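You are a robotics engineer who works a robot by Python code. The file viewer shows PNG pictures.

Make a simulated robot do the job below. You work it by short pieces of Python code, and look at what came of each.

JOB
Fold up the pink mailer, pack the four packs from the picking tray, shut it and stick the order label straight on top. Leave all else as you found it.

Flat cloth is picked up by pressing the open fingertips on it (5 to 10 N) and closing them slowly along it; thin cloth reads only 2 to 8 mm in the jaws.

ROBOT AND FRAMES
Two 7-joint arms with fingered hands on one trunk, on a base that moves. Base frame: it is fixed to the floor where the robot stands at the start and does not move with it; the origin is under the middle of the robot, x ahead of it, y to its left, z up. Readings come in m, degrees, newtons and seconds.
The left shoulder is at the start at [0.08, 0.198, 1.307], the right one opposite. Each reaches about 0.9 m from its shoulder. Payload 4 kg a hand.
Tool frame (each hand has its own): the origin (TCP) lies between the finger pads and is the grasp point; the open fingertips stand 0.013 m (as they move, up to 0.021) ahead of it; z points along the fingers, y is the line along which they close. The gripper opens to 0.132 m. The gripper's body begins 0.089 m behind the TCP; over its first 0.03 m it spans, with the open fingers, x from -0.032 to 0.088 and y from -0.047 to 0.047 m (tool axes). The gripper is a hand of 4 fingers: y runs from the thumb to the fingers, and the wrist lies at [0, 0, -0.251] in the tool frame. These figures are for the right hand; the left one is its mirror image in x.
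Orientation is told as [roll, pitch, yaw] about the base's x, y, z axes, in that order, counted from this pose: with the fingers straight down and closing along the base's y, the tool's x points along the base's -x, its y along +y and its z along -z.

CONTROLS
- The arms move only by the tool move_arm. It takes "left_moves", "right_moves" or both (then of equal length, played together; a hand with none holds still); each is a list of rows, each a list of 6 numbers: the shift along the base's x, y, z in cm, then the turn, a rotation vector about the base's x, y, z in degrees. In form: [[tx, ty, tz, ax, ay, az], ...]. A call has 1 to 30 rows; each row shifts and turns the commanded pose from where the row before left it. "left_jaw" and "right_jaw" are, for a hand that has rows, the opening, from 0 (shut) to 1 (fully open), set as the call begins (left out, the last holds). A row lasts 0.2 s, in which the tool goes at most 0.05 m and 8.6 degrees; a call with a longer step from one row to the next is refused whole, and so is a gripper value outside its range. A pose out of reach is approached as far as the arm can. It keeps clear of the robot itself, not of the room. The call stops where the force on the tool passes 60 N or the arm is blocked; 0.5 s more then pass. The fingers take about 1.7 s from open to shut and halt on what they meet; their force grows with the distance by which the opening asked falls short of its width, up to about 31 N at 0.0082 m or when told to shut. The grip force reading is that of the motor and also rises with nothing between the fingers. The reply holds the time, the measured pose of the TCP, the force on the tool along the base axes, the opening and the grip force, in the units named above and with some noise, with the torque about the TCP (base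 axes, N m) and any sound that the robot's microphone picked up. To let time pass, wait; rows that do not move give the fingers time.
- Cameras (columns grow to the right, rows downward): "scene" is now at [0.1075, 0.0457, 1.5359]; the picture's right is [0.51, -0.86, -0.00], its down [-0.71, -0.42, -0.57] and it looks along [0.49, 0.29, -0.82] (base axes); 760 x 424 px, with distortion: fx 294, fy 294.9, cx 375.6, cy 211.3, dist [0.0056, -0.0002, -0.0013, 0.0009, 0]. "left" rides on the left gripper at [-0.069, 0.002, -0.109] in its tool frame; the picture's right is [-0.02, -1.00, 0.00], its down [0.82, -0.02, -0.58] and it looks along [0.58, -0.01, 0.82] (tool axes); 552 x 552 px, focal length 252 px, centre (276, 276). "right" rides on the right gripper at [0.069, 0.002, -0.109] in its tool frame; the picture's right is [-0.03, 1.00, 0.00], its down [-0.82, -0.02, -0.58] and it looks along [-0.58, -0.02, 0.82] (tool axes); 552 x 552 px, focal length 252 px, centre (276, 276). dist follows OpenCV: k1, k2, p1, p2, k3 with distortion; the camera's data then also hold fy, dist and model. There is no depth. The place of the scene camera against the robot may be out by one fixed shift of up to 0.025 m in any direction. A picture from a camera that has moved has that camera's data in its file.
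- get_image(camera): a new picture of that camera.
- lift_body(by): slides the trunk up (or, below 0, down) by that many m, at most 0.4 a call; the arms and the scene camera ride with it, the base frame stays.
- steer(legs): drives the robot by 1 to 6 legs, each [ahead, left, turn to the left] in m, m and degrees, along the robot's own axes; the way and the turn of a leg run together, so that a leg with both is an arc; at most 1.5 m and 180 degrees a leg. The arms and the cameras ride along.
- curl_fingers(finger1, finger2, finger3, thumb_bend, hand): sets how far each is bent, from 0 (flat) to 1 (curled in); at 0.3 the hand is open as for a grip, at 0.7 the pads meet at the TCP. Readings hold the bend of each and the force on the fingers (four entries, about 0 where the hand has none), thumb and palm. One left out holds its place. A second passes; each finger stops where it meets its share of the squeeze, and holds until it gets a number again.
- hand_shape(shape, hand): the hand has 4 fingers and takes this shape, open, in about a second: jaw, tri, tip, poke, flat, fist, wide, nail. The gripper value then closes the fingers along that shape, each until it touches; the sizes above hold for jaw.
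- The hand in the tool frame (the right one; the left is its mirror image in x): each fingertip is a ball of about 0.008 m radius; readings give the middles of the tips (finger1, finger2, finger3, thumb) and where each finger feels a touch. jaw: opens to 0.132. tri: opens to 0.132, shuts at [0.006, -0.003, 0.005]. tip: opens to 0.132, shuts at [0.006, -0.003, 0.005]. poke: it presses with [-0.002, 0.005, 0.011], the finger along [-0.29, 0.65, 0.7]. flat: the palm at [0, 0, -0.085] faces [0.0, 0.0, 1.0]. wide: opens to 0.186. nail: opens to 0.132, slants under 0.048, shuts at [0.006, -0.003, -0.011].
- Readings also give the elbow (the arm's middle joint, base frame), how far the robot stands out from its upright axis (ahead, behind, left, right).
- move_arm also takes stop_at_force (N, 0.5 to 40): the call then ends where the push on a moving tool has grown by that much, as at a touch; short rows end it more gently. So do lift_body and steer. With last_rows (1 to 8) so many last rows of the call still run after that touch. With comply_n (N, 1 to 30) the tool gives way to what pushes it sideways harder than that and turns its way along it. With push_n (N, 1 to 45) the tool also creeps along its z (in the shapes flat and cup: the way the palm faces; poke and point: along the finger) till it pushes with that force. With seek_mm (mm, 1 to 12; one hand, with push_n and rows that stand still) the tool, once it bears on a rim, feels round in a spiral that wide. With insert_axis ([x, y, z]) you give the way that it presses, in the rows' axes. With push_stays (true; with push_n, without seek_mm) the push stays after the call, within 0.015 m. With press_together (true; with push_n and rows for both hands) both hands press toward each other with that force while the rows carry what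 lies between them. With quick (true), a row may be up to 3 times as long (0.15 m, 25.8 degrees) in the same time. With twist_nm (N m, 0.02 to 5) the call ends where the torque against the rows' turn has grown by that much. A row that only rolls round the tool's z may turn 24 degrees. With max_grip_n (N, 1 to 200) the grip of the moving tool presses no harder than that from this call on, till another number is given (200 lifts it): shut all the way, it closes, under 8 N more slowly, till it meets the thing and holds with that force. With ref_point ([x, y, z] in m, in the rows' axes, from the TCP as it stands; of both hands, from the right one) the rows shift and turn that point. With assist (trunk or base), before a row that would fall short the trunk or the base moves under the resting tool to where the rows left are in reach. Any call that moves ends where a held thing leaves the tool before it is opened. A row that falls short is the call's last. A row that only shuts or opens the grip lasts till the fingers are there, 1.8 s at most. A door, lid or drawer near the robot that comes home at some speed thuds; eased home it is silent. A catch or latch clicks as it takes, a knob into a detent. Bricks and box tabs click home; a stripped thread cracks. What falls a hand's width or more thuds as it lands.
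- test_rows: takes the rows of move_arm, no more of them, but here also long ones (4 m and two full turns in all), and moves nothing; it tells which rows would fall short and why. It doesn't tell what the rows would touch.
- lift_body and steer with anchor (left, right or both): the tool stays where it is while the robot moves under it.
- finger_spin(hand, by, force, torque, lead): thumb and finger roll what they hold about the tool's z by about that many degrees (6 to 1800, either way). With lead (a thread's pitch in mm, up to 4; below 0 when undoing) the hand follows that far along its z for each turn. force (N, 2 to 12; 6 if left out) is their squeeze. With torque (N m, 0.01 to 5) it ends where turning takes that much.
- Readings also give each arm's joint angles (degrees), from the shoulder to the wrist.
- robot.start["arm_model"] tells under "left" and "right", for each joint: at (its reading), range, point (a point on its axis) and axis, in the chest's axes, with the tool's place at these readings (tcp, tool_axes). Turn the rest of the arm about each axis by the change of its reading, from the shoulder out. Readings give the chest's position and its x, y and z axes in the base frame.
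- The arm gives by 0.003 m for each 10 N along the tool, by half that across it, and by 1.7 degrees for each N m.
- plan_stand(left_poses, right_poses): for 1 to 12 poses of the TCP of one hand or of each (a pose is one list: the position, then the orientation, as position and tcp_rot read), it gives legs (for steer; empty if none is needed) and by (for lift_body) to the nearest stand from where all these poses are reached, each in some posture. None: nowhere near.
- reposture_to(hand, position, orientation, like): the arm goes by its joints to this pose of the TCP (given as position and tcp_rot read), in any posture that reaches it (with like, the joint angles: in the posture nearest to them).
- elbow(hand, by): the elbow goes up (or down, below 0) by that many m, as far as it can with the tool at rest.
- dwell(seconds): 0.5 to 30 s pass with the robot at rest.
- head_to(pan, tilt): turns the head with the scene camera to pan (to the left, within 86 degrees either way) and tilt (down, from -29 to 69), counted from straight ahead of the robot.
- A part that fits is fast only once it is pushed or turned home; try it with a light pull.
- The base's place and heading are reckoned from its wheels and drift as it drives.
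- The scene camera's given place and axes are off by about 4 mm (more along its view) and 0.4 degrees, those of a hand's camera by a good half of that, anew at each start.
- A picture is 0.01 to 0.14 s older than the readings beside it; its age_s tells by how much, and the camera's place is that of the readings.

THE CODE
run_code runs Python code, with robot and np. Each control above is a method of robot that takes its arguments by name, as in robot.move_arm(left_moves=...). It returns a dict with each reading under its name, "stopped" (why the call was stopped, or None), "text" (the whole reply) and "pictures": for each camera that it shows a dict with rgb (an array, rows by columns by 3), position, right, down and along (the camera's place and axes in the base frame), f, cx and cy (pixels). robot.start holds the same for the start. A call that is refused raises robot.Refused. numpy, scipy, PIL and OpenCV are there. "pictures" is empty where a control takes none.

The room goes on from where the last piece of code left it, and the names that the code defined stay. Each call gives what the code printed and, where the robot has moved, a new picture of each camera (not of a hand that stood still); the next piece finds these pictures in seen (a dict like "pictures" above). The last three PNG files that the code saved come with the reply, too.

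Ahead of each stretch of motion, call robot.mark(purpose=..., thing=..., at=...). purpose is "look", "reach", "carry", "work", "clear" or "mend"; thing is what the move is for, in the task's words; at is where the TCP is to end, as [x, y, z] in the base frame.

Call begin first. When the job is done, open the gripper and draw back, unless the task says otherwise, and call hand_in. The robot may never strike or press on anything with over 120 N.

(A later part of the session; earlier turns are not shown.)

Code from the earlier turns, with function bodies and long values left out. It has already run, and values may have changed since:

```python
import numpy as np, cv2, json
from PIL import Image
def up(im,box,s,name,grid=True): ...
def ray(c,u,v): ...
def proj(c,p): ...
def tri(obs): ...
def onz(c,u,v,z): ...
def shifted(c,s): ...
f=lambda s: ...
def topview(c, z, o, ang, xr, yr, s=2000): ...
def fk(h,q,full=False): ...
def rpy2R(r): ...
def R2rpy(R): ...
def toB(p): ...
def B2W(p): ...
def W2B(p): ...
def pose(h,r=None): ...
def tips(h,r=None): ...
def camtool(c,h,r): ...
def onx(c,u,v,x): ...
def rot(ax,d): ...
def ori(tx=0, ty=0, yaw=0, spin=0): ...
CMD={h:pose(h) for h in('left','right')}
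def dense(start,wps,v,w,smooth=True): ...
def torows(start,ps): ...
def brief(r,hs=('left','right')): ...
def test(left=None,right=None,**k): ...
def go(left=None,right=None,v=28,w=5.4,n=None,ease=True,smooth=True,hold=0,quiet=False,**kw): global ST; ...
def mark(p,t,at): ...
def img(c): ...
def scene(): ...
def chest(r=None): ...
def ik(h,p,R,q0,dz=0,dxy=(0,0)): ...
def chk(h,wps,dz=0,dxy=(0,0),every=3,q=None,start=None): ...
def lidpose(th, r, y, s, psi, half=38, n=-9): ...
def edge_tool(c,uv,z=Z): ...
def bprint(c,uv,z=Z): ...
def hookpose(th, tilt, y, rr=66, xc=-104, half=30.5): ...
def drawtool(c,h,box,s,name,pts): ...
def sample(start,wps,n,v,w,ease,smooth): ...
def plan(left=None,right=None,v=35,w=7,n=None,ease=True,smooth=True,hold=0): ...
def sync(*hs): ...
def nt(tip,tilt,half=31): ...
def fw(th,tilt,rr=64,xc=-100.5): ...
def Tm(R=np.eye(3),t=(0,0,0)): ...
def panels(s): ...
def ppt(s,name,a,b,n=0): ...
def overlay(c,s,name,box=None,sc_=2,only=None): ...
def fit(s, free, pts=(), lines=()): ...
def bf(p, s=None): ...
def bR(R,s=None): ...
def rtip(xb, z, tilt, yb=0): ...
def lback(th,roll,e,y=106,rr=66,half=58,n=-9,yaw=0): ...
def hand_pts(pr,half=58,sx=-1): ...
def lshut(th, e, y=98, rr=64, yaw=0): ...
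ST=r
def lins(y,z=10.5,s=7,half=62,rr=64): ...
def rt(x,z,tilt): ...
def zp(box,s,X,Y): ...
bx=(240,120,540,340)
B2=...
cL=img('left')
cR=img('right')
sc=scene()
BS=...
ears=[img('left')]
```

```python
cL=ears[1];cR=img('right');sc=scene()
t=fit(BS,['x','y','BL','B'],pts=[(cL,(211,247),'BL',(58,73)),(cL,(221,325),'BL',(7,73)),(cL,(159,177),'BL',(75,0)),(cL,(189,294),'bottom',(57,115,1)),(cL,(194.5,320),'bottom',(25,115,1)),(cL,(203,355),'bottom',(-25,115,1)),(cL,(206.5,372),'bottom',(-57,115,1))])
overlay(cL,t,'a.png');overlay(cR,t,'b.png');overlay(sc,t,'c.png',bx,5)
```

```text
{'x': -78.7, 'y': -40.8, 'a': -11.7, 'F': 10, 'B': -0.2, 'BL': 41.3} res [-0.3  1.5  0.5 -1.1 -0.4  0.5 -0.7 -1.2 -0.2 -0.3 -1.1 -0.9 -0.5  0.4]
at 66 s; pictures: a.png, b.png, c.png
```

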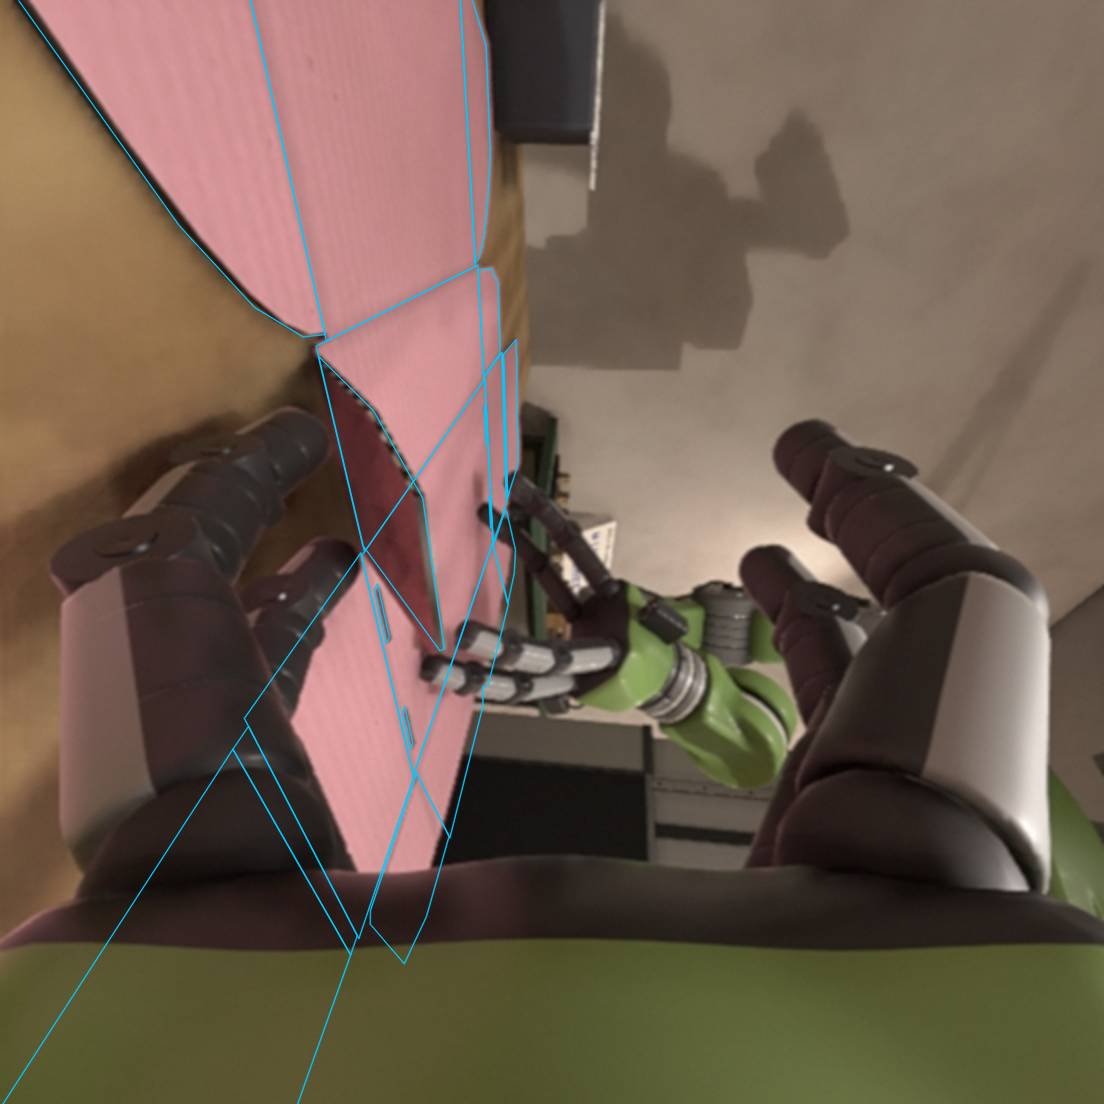

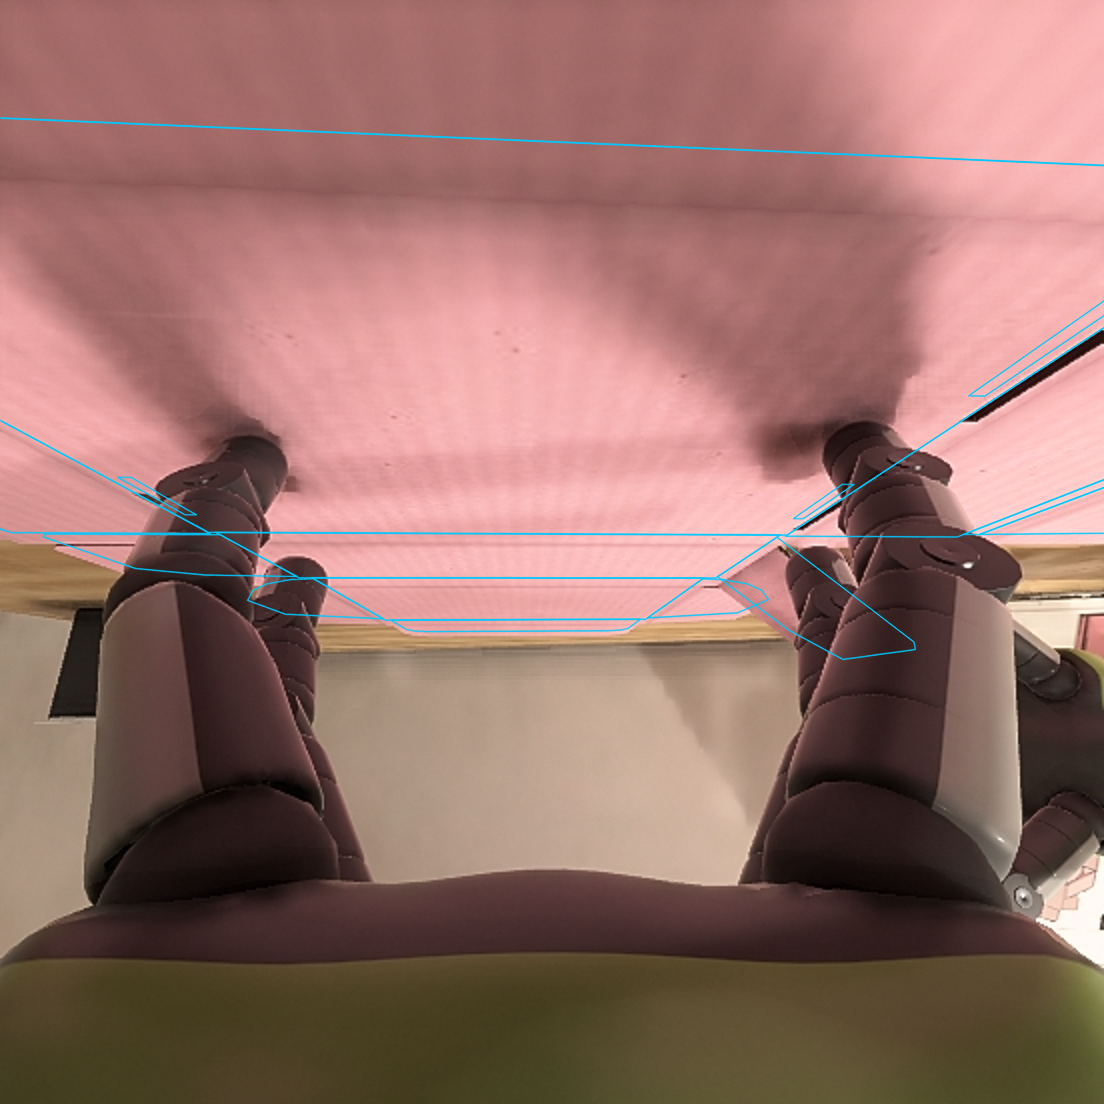

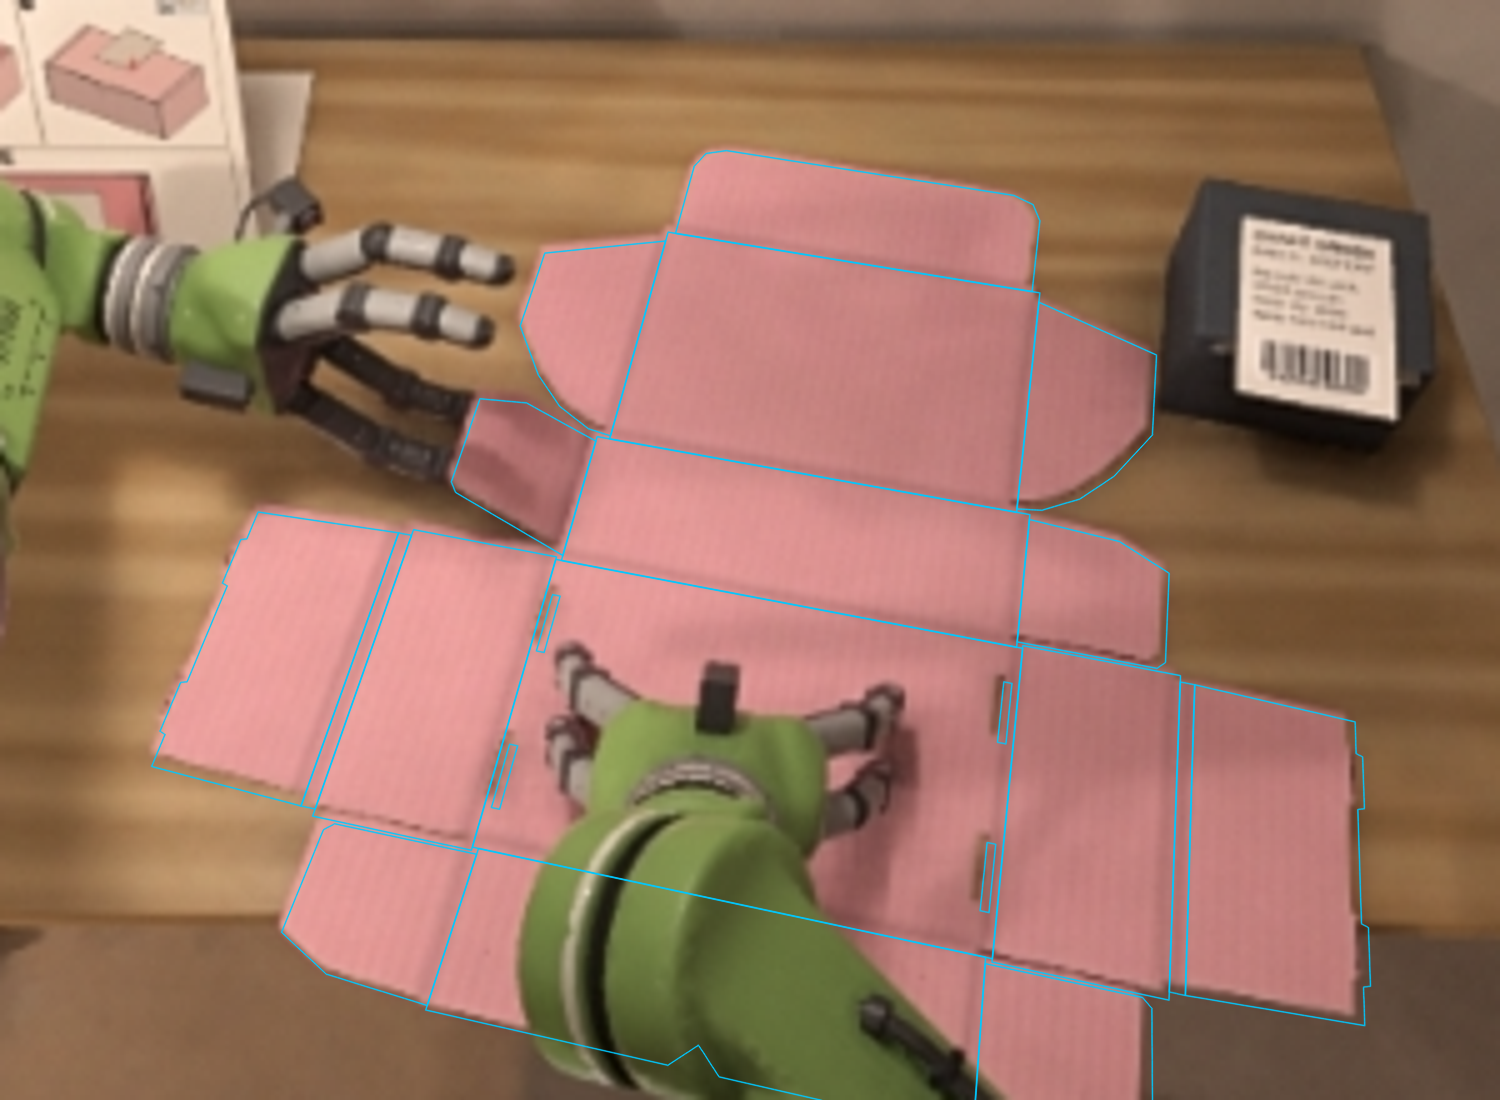

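```python
BS=dict(x=-75,y=-39,a=-11.7,F=5,BL=41)
def rt(x,z,tilt,y=-44,yaw=-2): 
    R=rot('z',yaw)@ori(ty=tilt);return np.array([x,y,z])-R@np.array([18.3,0,5]),R
mark("mend","pink mailer",rt(-197,-8,38)[0])
sync('right')
r=go(right=[rt(-95,26,38,-26,-7),rt(-165,34,37,-38,-4),rt(-195,16,37),rt(-197,-8,38)],v=20,hold=2)
print(tips('right'))
cL=img('left');sc=scene()
overlay(sc,{**BS,'F':-20,'pitch':9,'z':18,'B':-6,'Lid':-4},'c.png',bx,5);Image.fromarray(cL['rgb']).resize((1104,1104)).save('a.png')
```

```text
t 69.1 stopped: None
  right p [-187.9  -42.7    2.7] z [ 0.61 -0.01 -0.79] y [0.03 1.   0.01] F [-3.1 -1.3  9.5] M [-0.   -0.06  0.04] gap 0.1317 ff [1.5, 3.0, 0.7, 0.0, 2.8, 0.0] q [-72.0, -42.4, 22.1, 125.9, 106.8, 113.1, 121.0]
  > left_mean force: [0.25, -0.09, -0.34]
  > right_mean force: [-1.26, -1.97, 8.54]
  > right_touch: [[0.0184, 0.0752, 0.0113], [-0.0189, 0.0742, 0.0109], [-0.0162, -0.074, 0.0123], [0.0181, -0.0749, 0.0105]]
  > right joints allow a turn about the tool's z of: [50.0, -300.0]
[[-196.9482   32.3413  -12.1105]
 [-169.2795   32.0711    9.9863]
 [-172.8385 -117.3857    8.9895]
 [-201.5909 -117.5876  -12.5481]]
at 69 s; pictures: scene, right, c.png, a.png
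```

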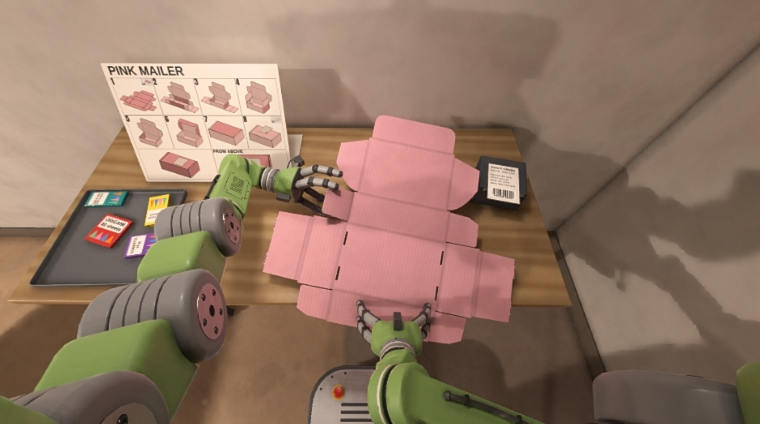

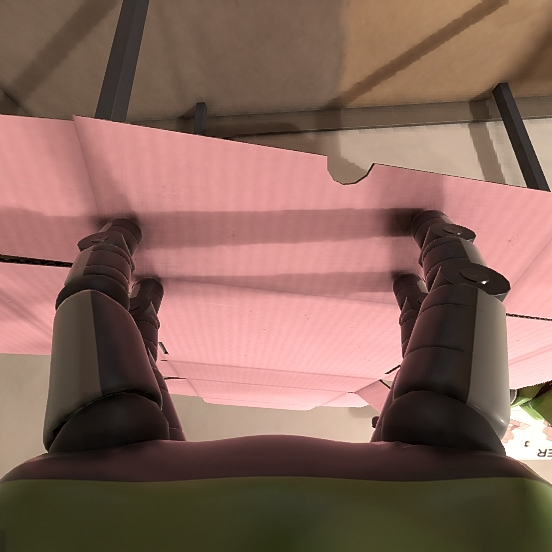

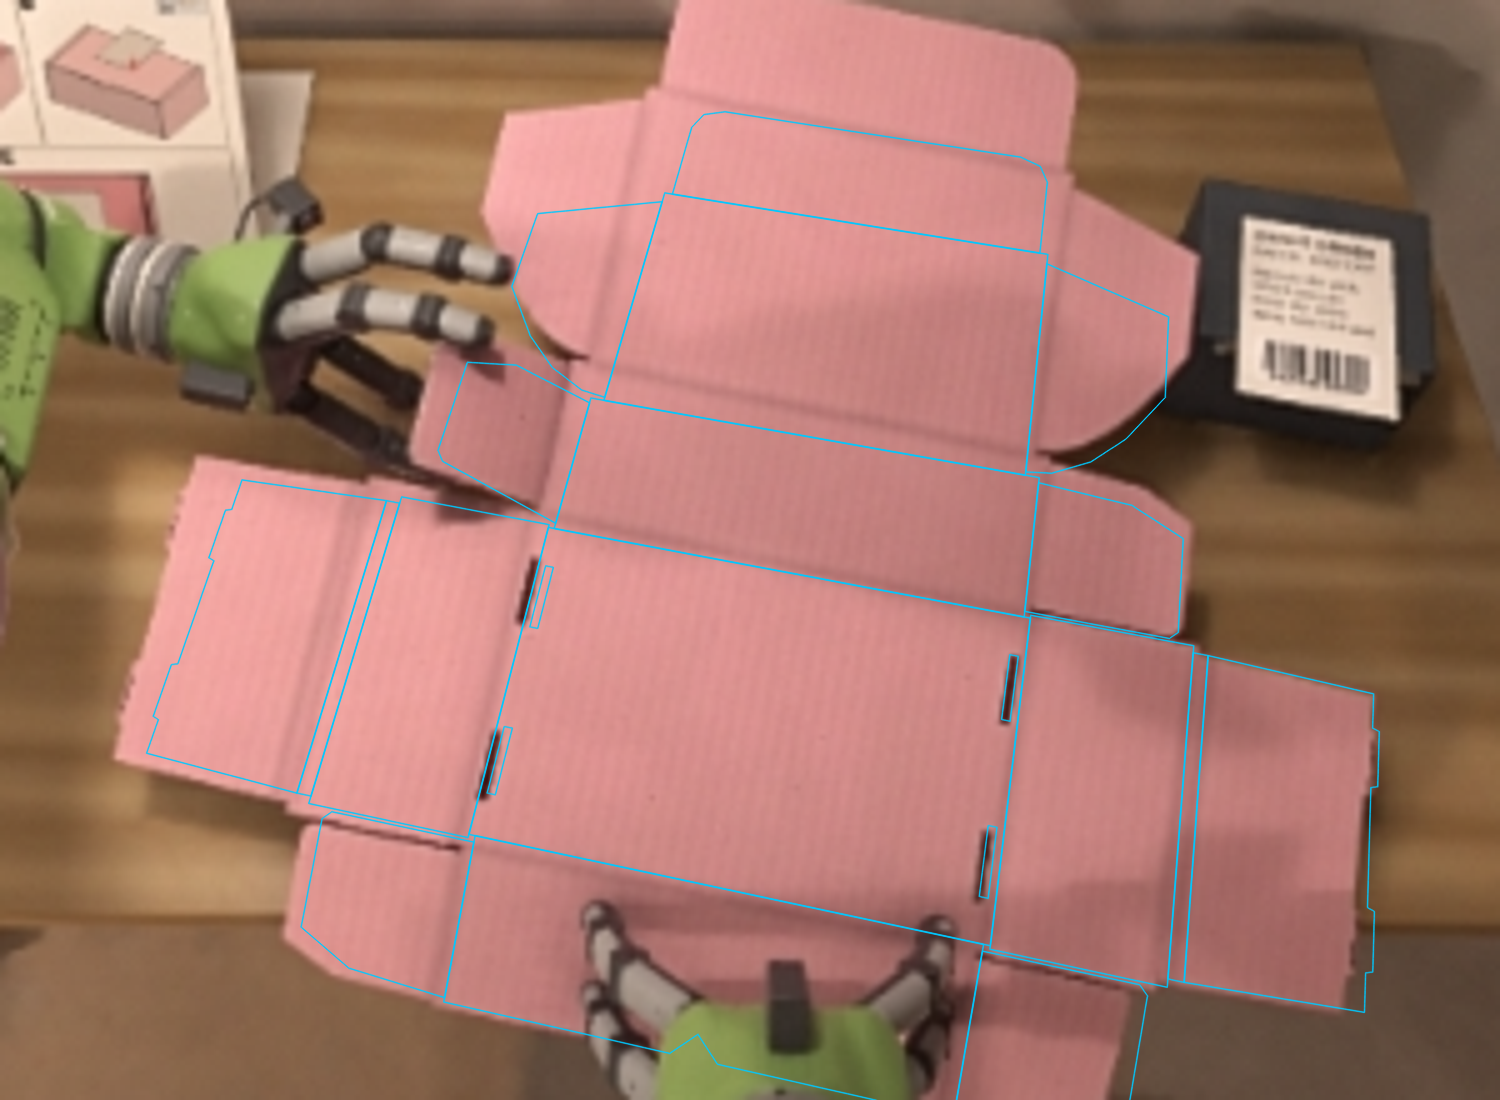

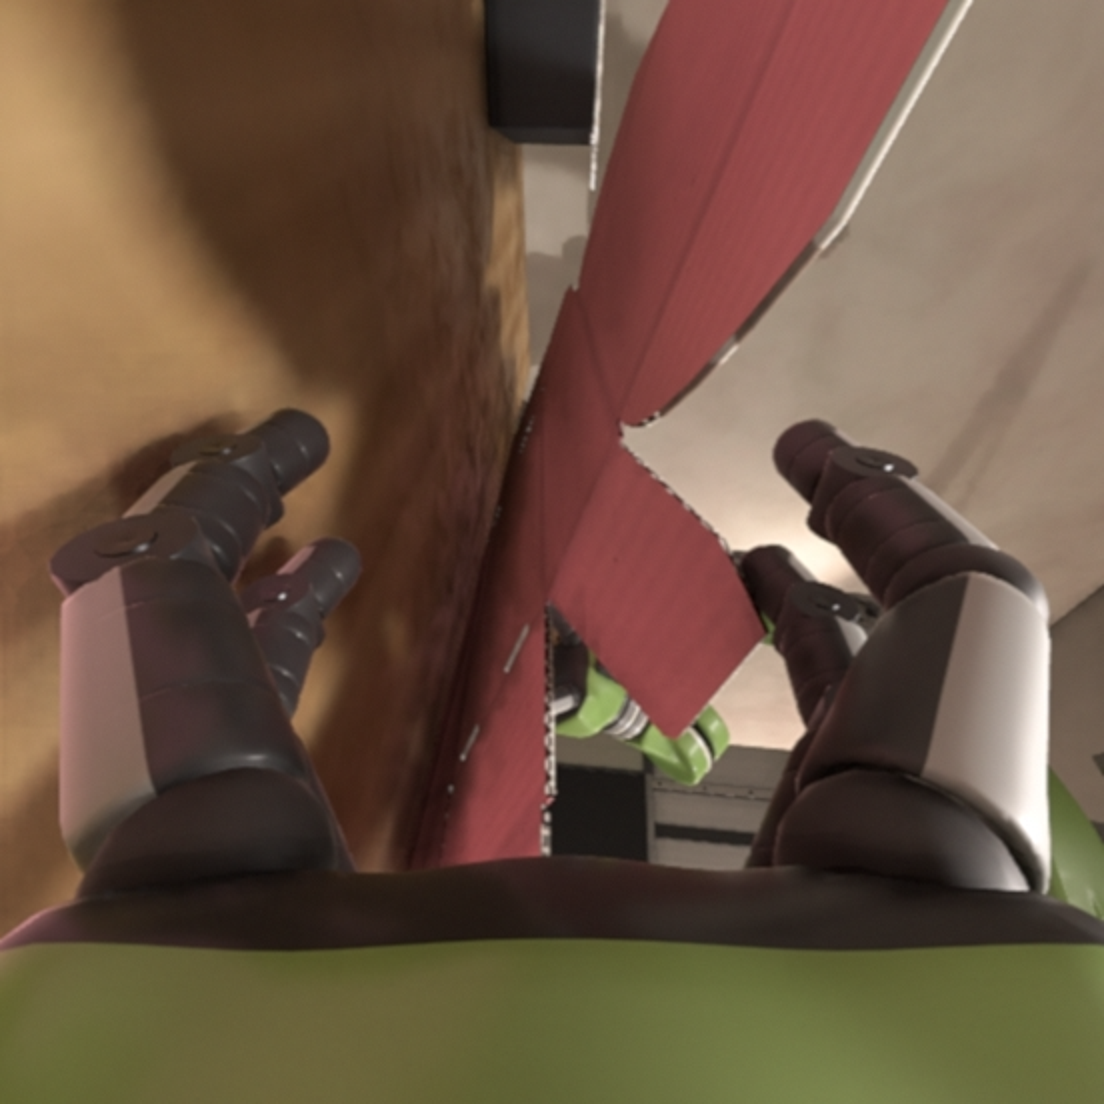

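```python
cR=img('right')
B3=fit(dict(x=-85,y=-36,a=-11,z=35,pitch=22,roll=4,B=-3,Lid=-2,F=-15,BL=41),['x','y','a','z','pitch','roll','B','Lid','F','BL'],pts=[(cL,(310.5,214),'BL',(75,0)),(cL,(338,370),'BL',(7,73)),(cL,(382,313),'BL',(58,73)),(cL,(274,301),'BL',(3,0)),(cL,(263.5,312),'bottom',(57,115,-1)),(cL,(254,336),'bottom',(25,115,-1)),(cL,(239,363),'bottom',(-25,115,-1)),(cL,(231,380),'bottom',(-57,115,-1)),(cL,(416,117),'DL',(64,68)),(cL,(286,144),'B',(78,-117.5)),(cR,(74,116),'F',(-77,-117.5)),(cR,(327,155),'F',(-77,-11)),(cR,(374,164),'F',(-77,11))]+[(sc,zp(bx,5,*a),k,b) for a,k,b in[((536,558),'bottom',(57,115)),((484,798),'bottom',(-57,115)),((1014,655),'bottom',(57,-115)),((981,900),'bottom',(-57,-115)),((505,115),'DL',(119,68)),((1198,259),'DR',(119,-68)),((648,89),'Lid',(150,110.5))]])
overlay(sc,B3,'c.png',bx,5);overlay(cL,B3,'a.png')
print(tips('left'))
```

```text
{'x': -87.0, 'y': -36.9, 'a': -11.1, 'z': 38.5, 'pitch': 16.8, 'roll': 6.6, 'B': -0.6, 'Lid': 2.2, 'F': -27.4, 'BL': 36.7} res [-4.7  5.   1.4 -1.1  0.2  4.  -1.2 -3.   0.1  2.4 -0.   1.   2.5  3.2  3.9  1.7  2.5 -5.3  1.5 -1.  -1.3 -2.1 -2.1 -0.8 -1.7 -2.2 -0.5  0.6 -1.1
  1.9  0.4  0.7  0.2  1.8 -0.6  0.   0.2 -0.4 -0.2 -0.5]
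[[ 95.9371  93.4056  17.8938]
 [ 61.6068 100.7206  18.3193]
 [ 58.6806  88.952  141.5282]
 [ 94.1361  82.1453 141.9719]]
at 69 s; pictures: c.png, a.png
```

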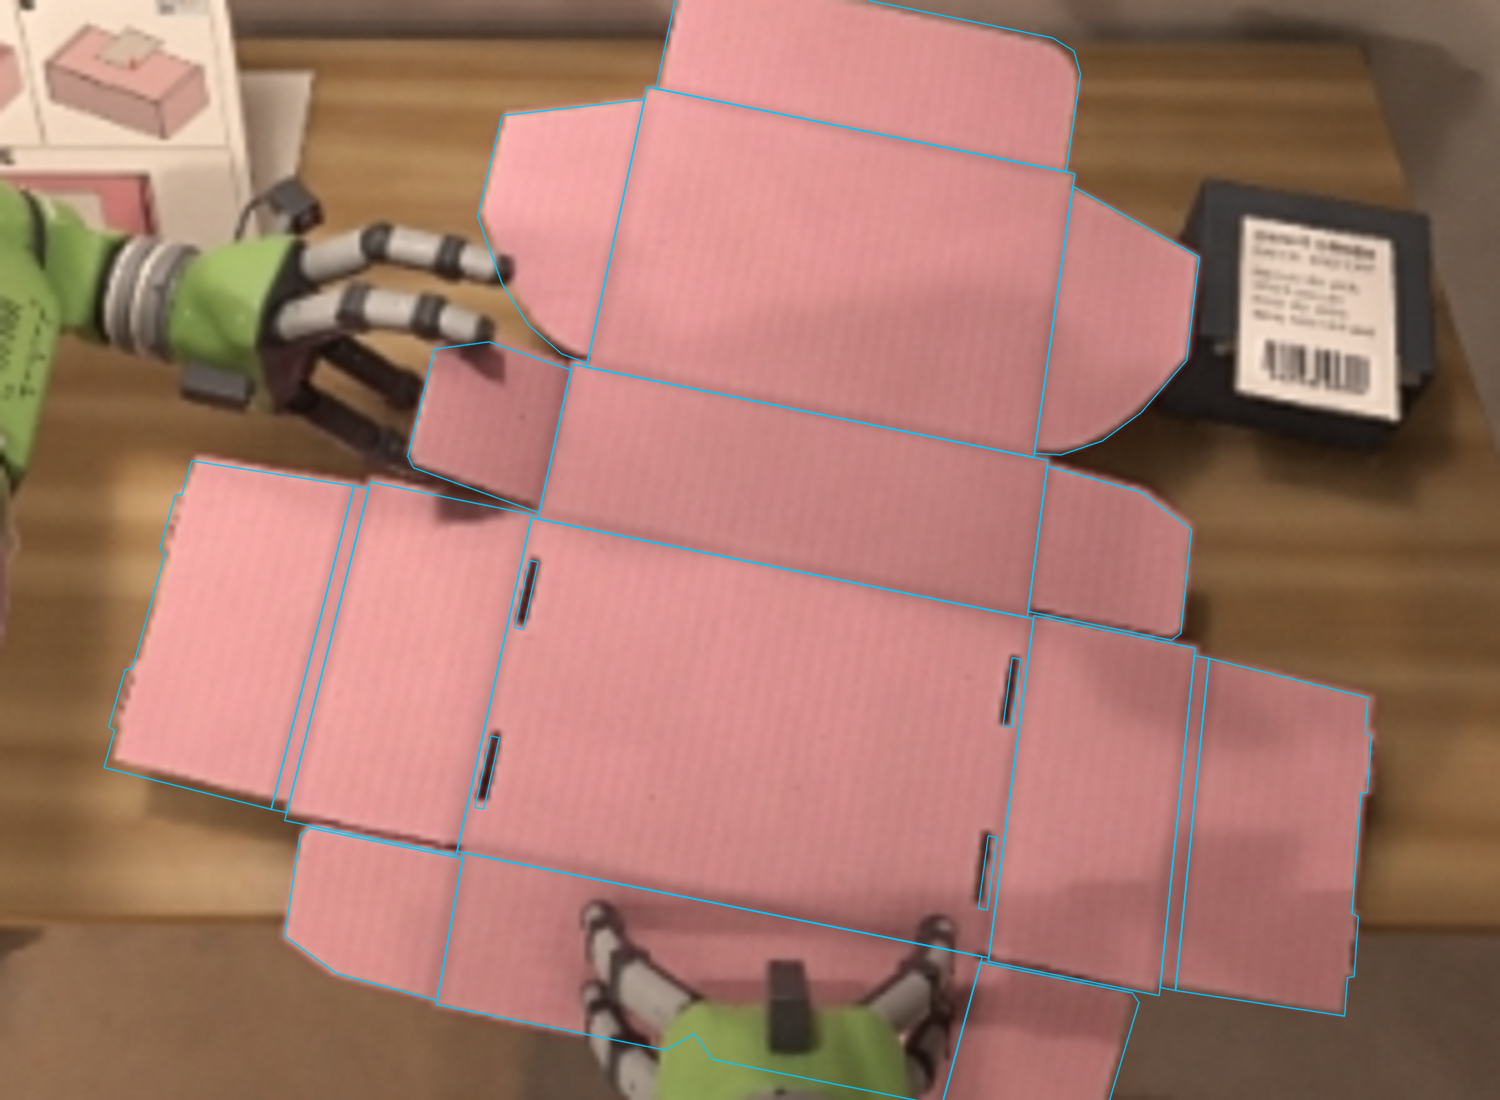

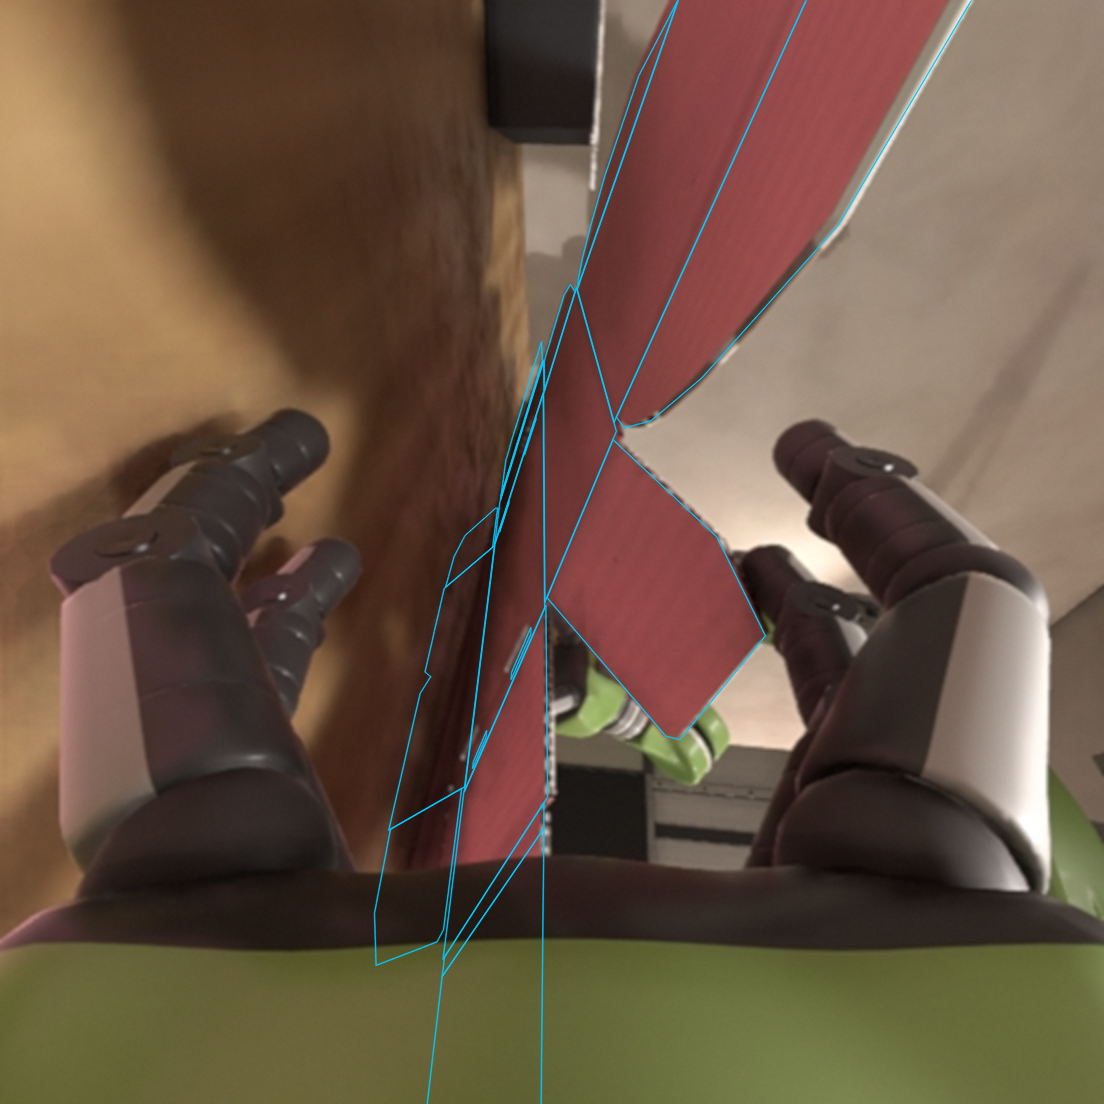

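```python
ptsL=[(cL,(310.5,214),'BL',(75,0)),(cL,(338,370),'BL',(7,73)),(cL,(382,317),'BL',(58,73)),(cL,(274,301),'BL',(3,0)),(cL,(263.5,312),'bottom',(57,115,-1)),(cL,(254,336),'bottom',(25,115,-1)),(cL,(239,363),'bottom',(-25,115,-1)),(cL,(231,380),'bottom',(-57,115,-1)),(cL,(416,117),'DL',(64,68)),(cL,(286,144),'B',(78,-117.5)),(cL,(272,421),'SL',(78.5,77.5))][:-1]
B4=fit({**B3,'Lid':0,'B':0},['x','y','a','z','pitch','roll','BL'],pts=ptsL)
for s_ in(B3,B4): print(ppt(s_,'B',53,108),ppt(s_,'B',0,117))
def wallgrip(s,psi,r=53,y=108,n=0):
    T=panels(s)['B'][0];p=np.radians(psi)
    z=np.array([-np.sin(p),-np.cos(p),0]);yv=np.array([0,0,-1.]);R=np.stack([np.cross(yv,z),yv,z],1)
    return (T@[r,y,n,1])[:3],T[:3,:3]@R
def foldstate(th,cz,x,y,a,roll=0):
    # th: wall against the table; cz: height of the back crease; x,y: where the bottom's middle will lie
    pit=np.degrees(np.arcsin(cz/175.));c=np.array([x,y,1])+rot('z',a)@np.array([77,0,cz])
    R=rot('z',a)@rot('y',-pit)@rot('x',roll);o=c-R@np.array([77,0,0])
    return dict(x=o[0],y=o[1],z=o[2],a=a,pitch=pit,roll=roll,B=th-pit)
PSI=8
sts=[foldstate(28,45,-78,-28,-6,3),foldstate(48,22,-68,-15,0,1),foldstate(68,3,-62,-10,3),foldstate(90,0,-62,-10,4),foldstate(122,0,-62,-10,4)]
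for dz in(0,-0.04):
    print(dz);chk('left',[wallgrip(B4,PSI,y=150),wallgrip(B4,PSI)]+[wallgrip(s_,PSI) for s_ in sts],dz=dz)
```

```text
{'x': -88.0, 'y': -38.6, 'a': -11.4, 'z': 36.1, 'pitch': 17.7, 'roll': 7.1, 'B': 0, 'Lid': 0, 'F': -27.4, 'BL': 36.0} res [-2.7  5.6 -0.6 -2.4 -1.1 -0.1 -1.3 -4.1 -0.3  1.2 -0.8 -0.3  1.2  1.7  2.2  0.2  1.8 -0.8  1.4  0. ]
[52.4232 45.1408 87.4289] [ 3.8963 63.7072 73.6291]
[50.6075 42.7806 88.3413] [ 2.5463 61.5822 73.2873]
0
0 [71. 96. 87.] [  15.   41.   16.   11.  134. -150.  120.]  elb [-133.  268.  261.] wr [129. 338. 117.]
3 [53. 62. 92.] [  11.   30.   29.   17.  136. -152.  116.]  elb [-155.  244.  244.] wr [125. 300. 132.]
6 [55. 68. 75.] [  13.   27.   24.   23.  135. -146.  100.]  elb [-171.  248.  221.] wr [107. 312. 105.]
9 [45. 91. 65.] [  17.   18.   26.   34.  134. -143.   85.]  elb [-208.  254.  194.] wr [ 71. 339.  96.]
12 [ 33. 102.  54.] [  19.   12.   26.   43.  133. -140.   68.]  elb [-240.  252.  172.] wr [ 38. 351.  87.]
15 [ 16. 103.  54.] [  21.    4.   27.   53.  132. -138.   52.]  elb [-274.  244.  155.] wr [  6. 352.  88.]
18 [ -1. 103.  53.] [  22.   -1.   26.   61.  131. -135.   36.]  elb [-302.  235.  143.] wr [-23. 351.  88.]
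21 [-16. 102.  48.] [  23.   -5.   25.   67.  131. -134.   17.]  elb [-325.  228.  135.] wr [-49. 349.  80.]
22 [-21. 101.  46.] [  24.   -6.   24.   68.  131. -133.   11.]  elb [-332.  225.  132.] wr [-57. 348.  75.]
-0.04
0 [71. 96. 87.] [  15.   33.   35.    6.  139. -154.  128.]  elb [-144.  265.  237.] wr [129. 338. 117.]
3 [53. 62. 92.] [  11.   24.   44.   11.  140. -154.  122.]  elb [-162.  243.  225.] wr [125. 300. 132.]
6 [55. 68. 75.] [  13.   20.   40.   19.  138. -148.  107.]  elb [-179.  247.  198.] wr [107. 312. 105.]
9 [45. 91. 65.] [  17.   12.   42.   29.  137. -145.   91.]  elb [-214.  252.  172.] wr [ 71. 339.  96.]
12 [ 33. 102.  54.] [  19.    5.   42.   39.  135. -142.   74.]  elb [-245.  250.  150.] wr [ 38. 351.  87.]
15 [ 16. 103.  54.] [  21.   -3.   42.   49.  134. -139.   58.]  elb [-277.  242.  133.] wr [  6. 352.  88.]
18 [ -1. 103.  53.] [  22.   -9.   42.   57.  133. -137.   41.]  elb [-305.  234.  121.] wr [-23. 351.  88.]
21 [-16. 102.  48.] [  23.  -12.   40.   64.  133. -135.   23.]  elb [-329.  226.  111.] wr [-49. 349.  80.]
22 [-21. 101.  46.] [  24.  -13.   39.   65.  133. -134.   16.]  elb [-336.  224.  108.] wr [-56. 348.  75.]
at 69 s; pictures: none, as the robot has not moved
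```

```python
sync('left')
g=wallgrip(B4,PSI,y=108)
mark("reach","mailer back wall",g[0])
r=go(left=[wallgrip(B4,PSI,r=62,y=158,n=4),wallgrip(B4,PSI,r=55,y=125,n=2),g],v=14,w=4)
cL=img('left');overlay(cL,B4,'a.png');print(tips('left'))
```

```text
t 71.7 stopped: None
  left p [50.9 43.2 87.9] z [-0.28 -0.94 -0.17] y [ 0.32  0.07 -0.94] F [-0.9  1.1 -0.2] M [-0.01  0.01 -0.03] gap 0.1071 ff [0.0, 0.0, 0.6, 0.0, 0.0, 0.1] q [8.9, 26.1, 28.7, 23.2, 134.3, -148.1, 115.8]
  > left_touch: [-, -, [0.0182, -0.0378, -0.0643], -]
  > right_touch: [[0.0195, 0.0742, 0.0123], [-0.0186, 0.0741, 0.0115], [-0.0162, -0.0724, 0.0119], [0.0171, -0.0766, 0.0114]]
  > left joints allow a turn about the tool's z of: [290.0, -70.0]
[[ 85.4953  36.9798  33.4378]
 [ 53.7989  48.5688  23.7787]
 [ 12.8606  39.4513 140.2623]
 [ 45.4267  28.2402 151.0965]]
at 72 s; pictures: scene, left, a.png
```

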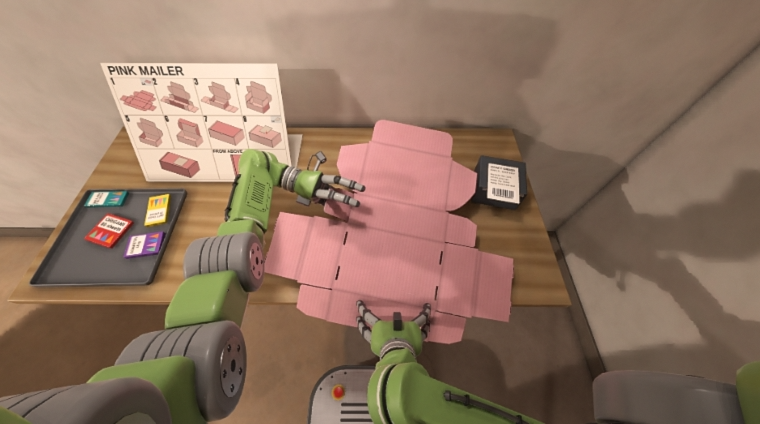

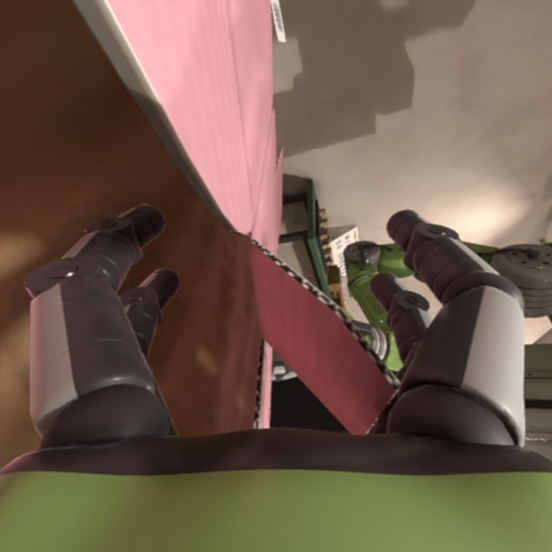

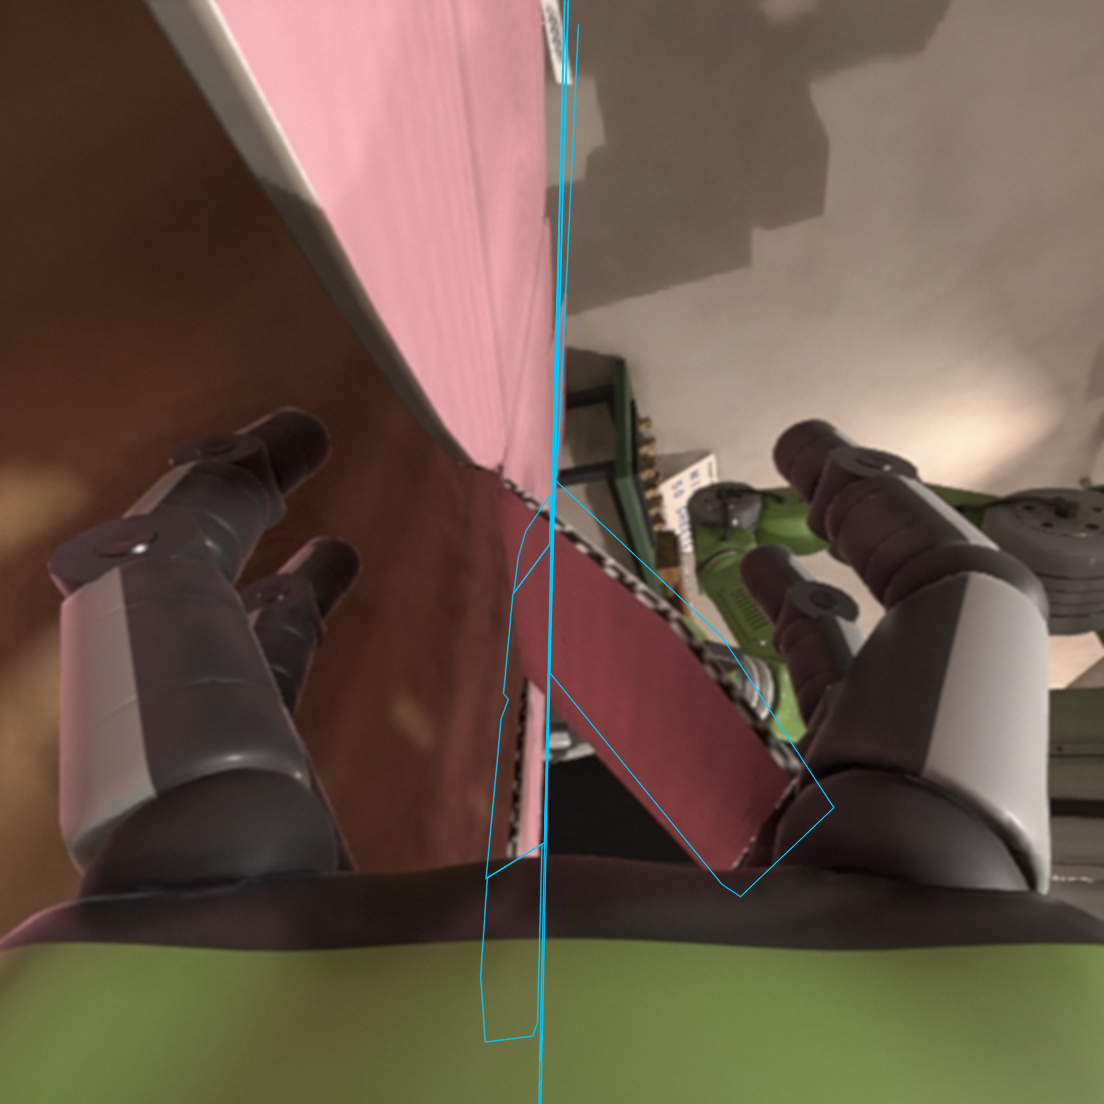

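```python
mark("work","mailer back wall",g[0])
r=go(left=[wallgrip(B4,PSI,n=-3)],n=1,hold=2,left_jaw=0.0,max_grip_n=30)
print(r['left_finger_force'],r['left_fingertips'])
cL=img('left');overlay(cL,{**B4,'BL':15},'a.png')
```

```text
t 72.8 stopped: None
  left p [51.6 42.6 84.8] z [-0.28 -0.94 -0.17] y [ 0.33  0.07 -0.94] F [0.6 0.1 1.3] M [ 0.02 -0.01 -0.02] gap 0.0933 ff [0.0, 0.0, 0.7, 0.0, 0.1, 0.0] q [9.0, 27.0, 27.5, 22.9, 133.7, -147.6, 114.8]
  > left_mean force: [-0.01, 0.4, 0.52]
  > left_touch: [-, -, [0.0172, -0.0376, -0.0638], -]
  > right_mean force: [-4.65, -1.53, 8.63]
  > right_touch: [[0.0184, 0.0738, 0.0118], [-0.0186, 0.0743, 0.0115], [-0.016, -0.0736, 0.0122], [0.0175, -0.0767, 0.0105]]
  > left joints allow a turn about the tool's z of: [290.0, -70.0]
0.1 [[-0.0179, 0.0491, 0.0053], [0.0173, 0.0488, 0.0051], [0.018, -0.062, 0.0057], [-0.0186, -0.0534, 0.0039]]
at 73 s; pictures: scene, left, a.png
```

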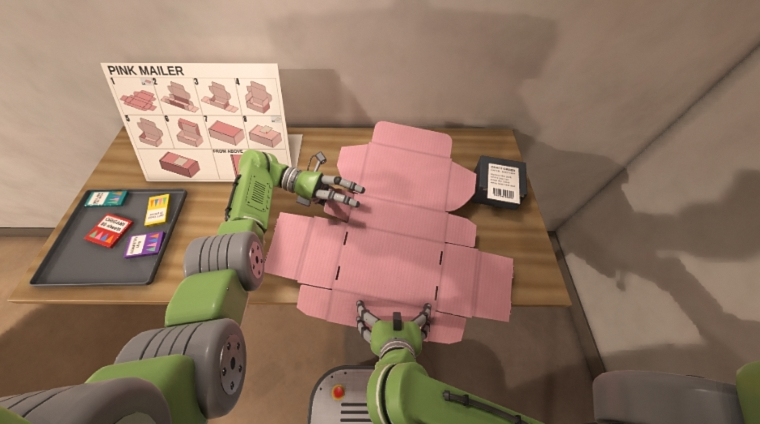

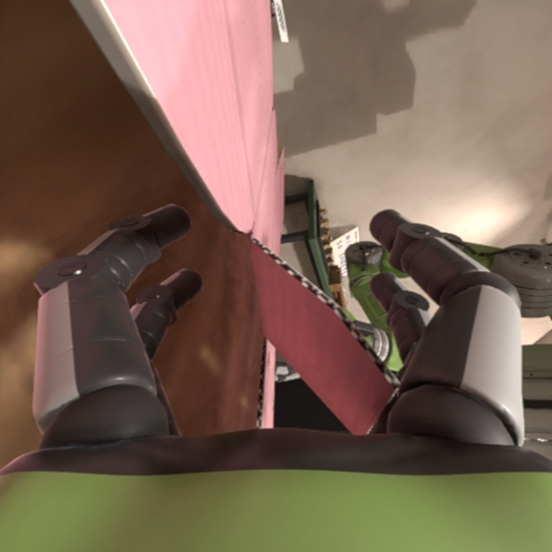

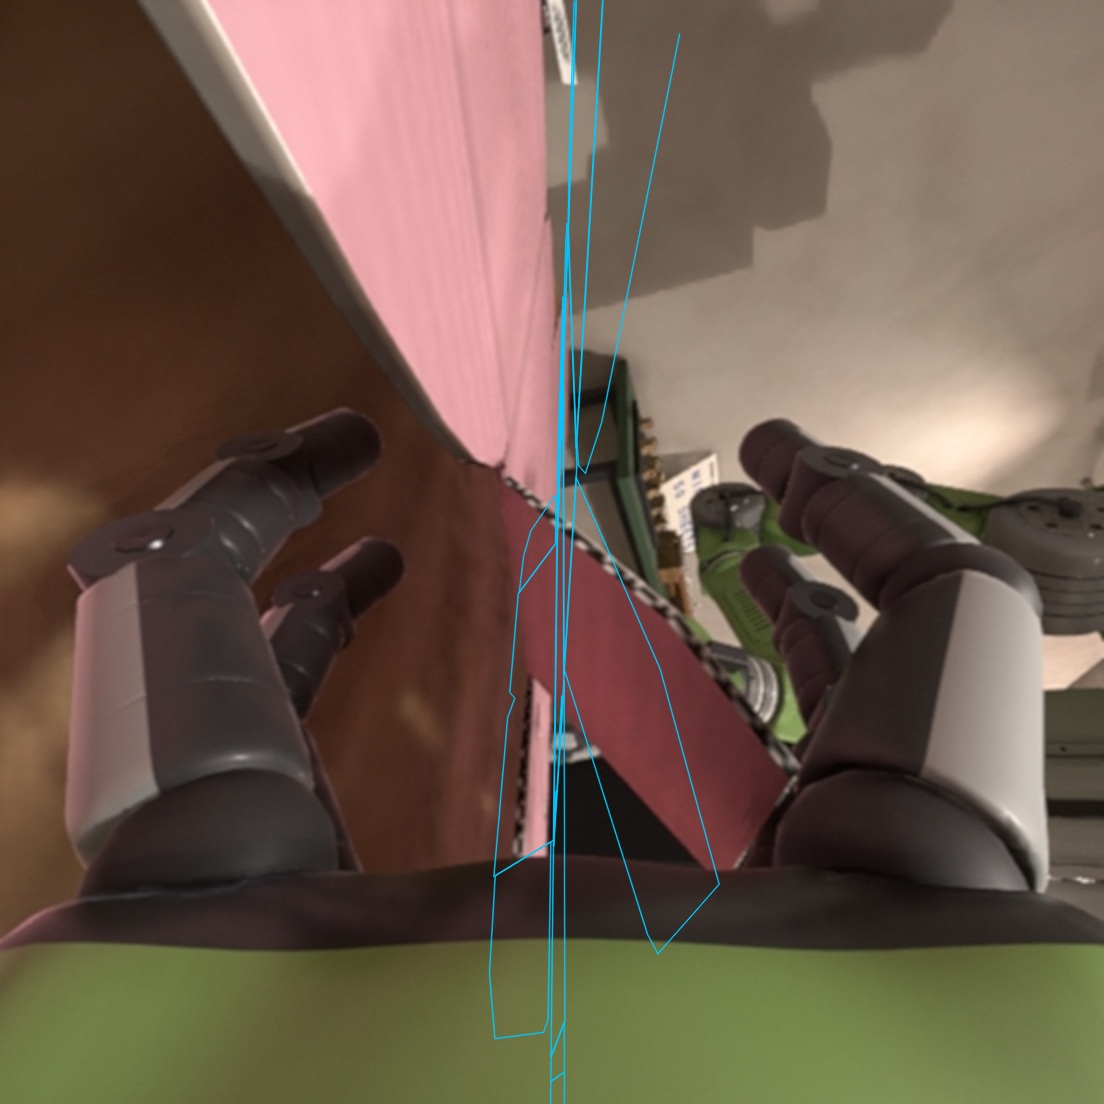

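```python
def still(h,n=1,**kw):
    global ST
    r=robot.move_arm(**{h+'_moves':[[0]*6]*n},**kw);ST=r;brief(r,(h,));print(r[h+'_finger_force'],r[h+'_fingertips']);return r
r=still('left',1,left_jaw=0.0)
cL=img('left');overlay(cL,{**B4,'BL':15},'a.png')
```

```text
t 75.5 stopped: None
  left p [51.6 43.  84.8] z [-0.28 -0.94 -0.17] y [ 0.33  0.07 -0.94] F [ 0.8  1.2 -0.4] M [-0.01 -0.01 -0.01] gap 0.0368 ff [0.1, 0.8, 1.5, 0.1, 0.0, 0.0] q [9.0, 27.0, 27.5, 22.9, 133.7, -147.7, 114.8]
  > left_mean force: [-0.29, 1.07, 0.16]
  > left_touch: [-, [0.0184, 0.0073, 0.0062], [0.0181, -0.0376, -0.0658], -]
  > right_mean force: [-4.69, -1.6, 8.36]
  > right_touch: [[0.0179, 0.0739, 0.0123], [-0.0194, 0.0741, 0.011], [-0.0166, -0.0739, 0.012], [0.0168, -0.076, 0.0115]]
  > left joints allow a turn about the tool's z of: [290.0, -70.0]
0.1 [[-0.0189, 0.0183, 0.0052], [0.0178, 0.014, 0.0051], [0.018, -0.062, 0.0057], [-0.0185, -0.0213, 0.005]]
at 76 s; pictures: scene, left, a.png
```

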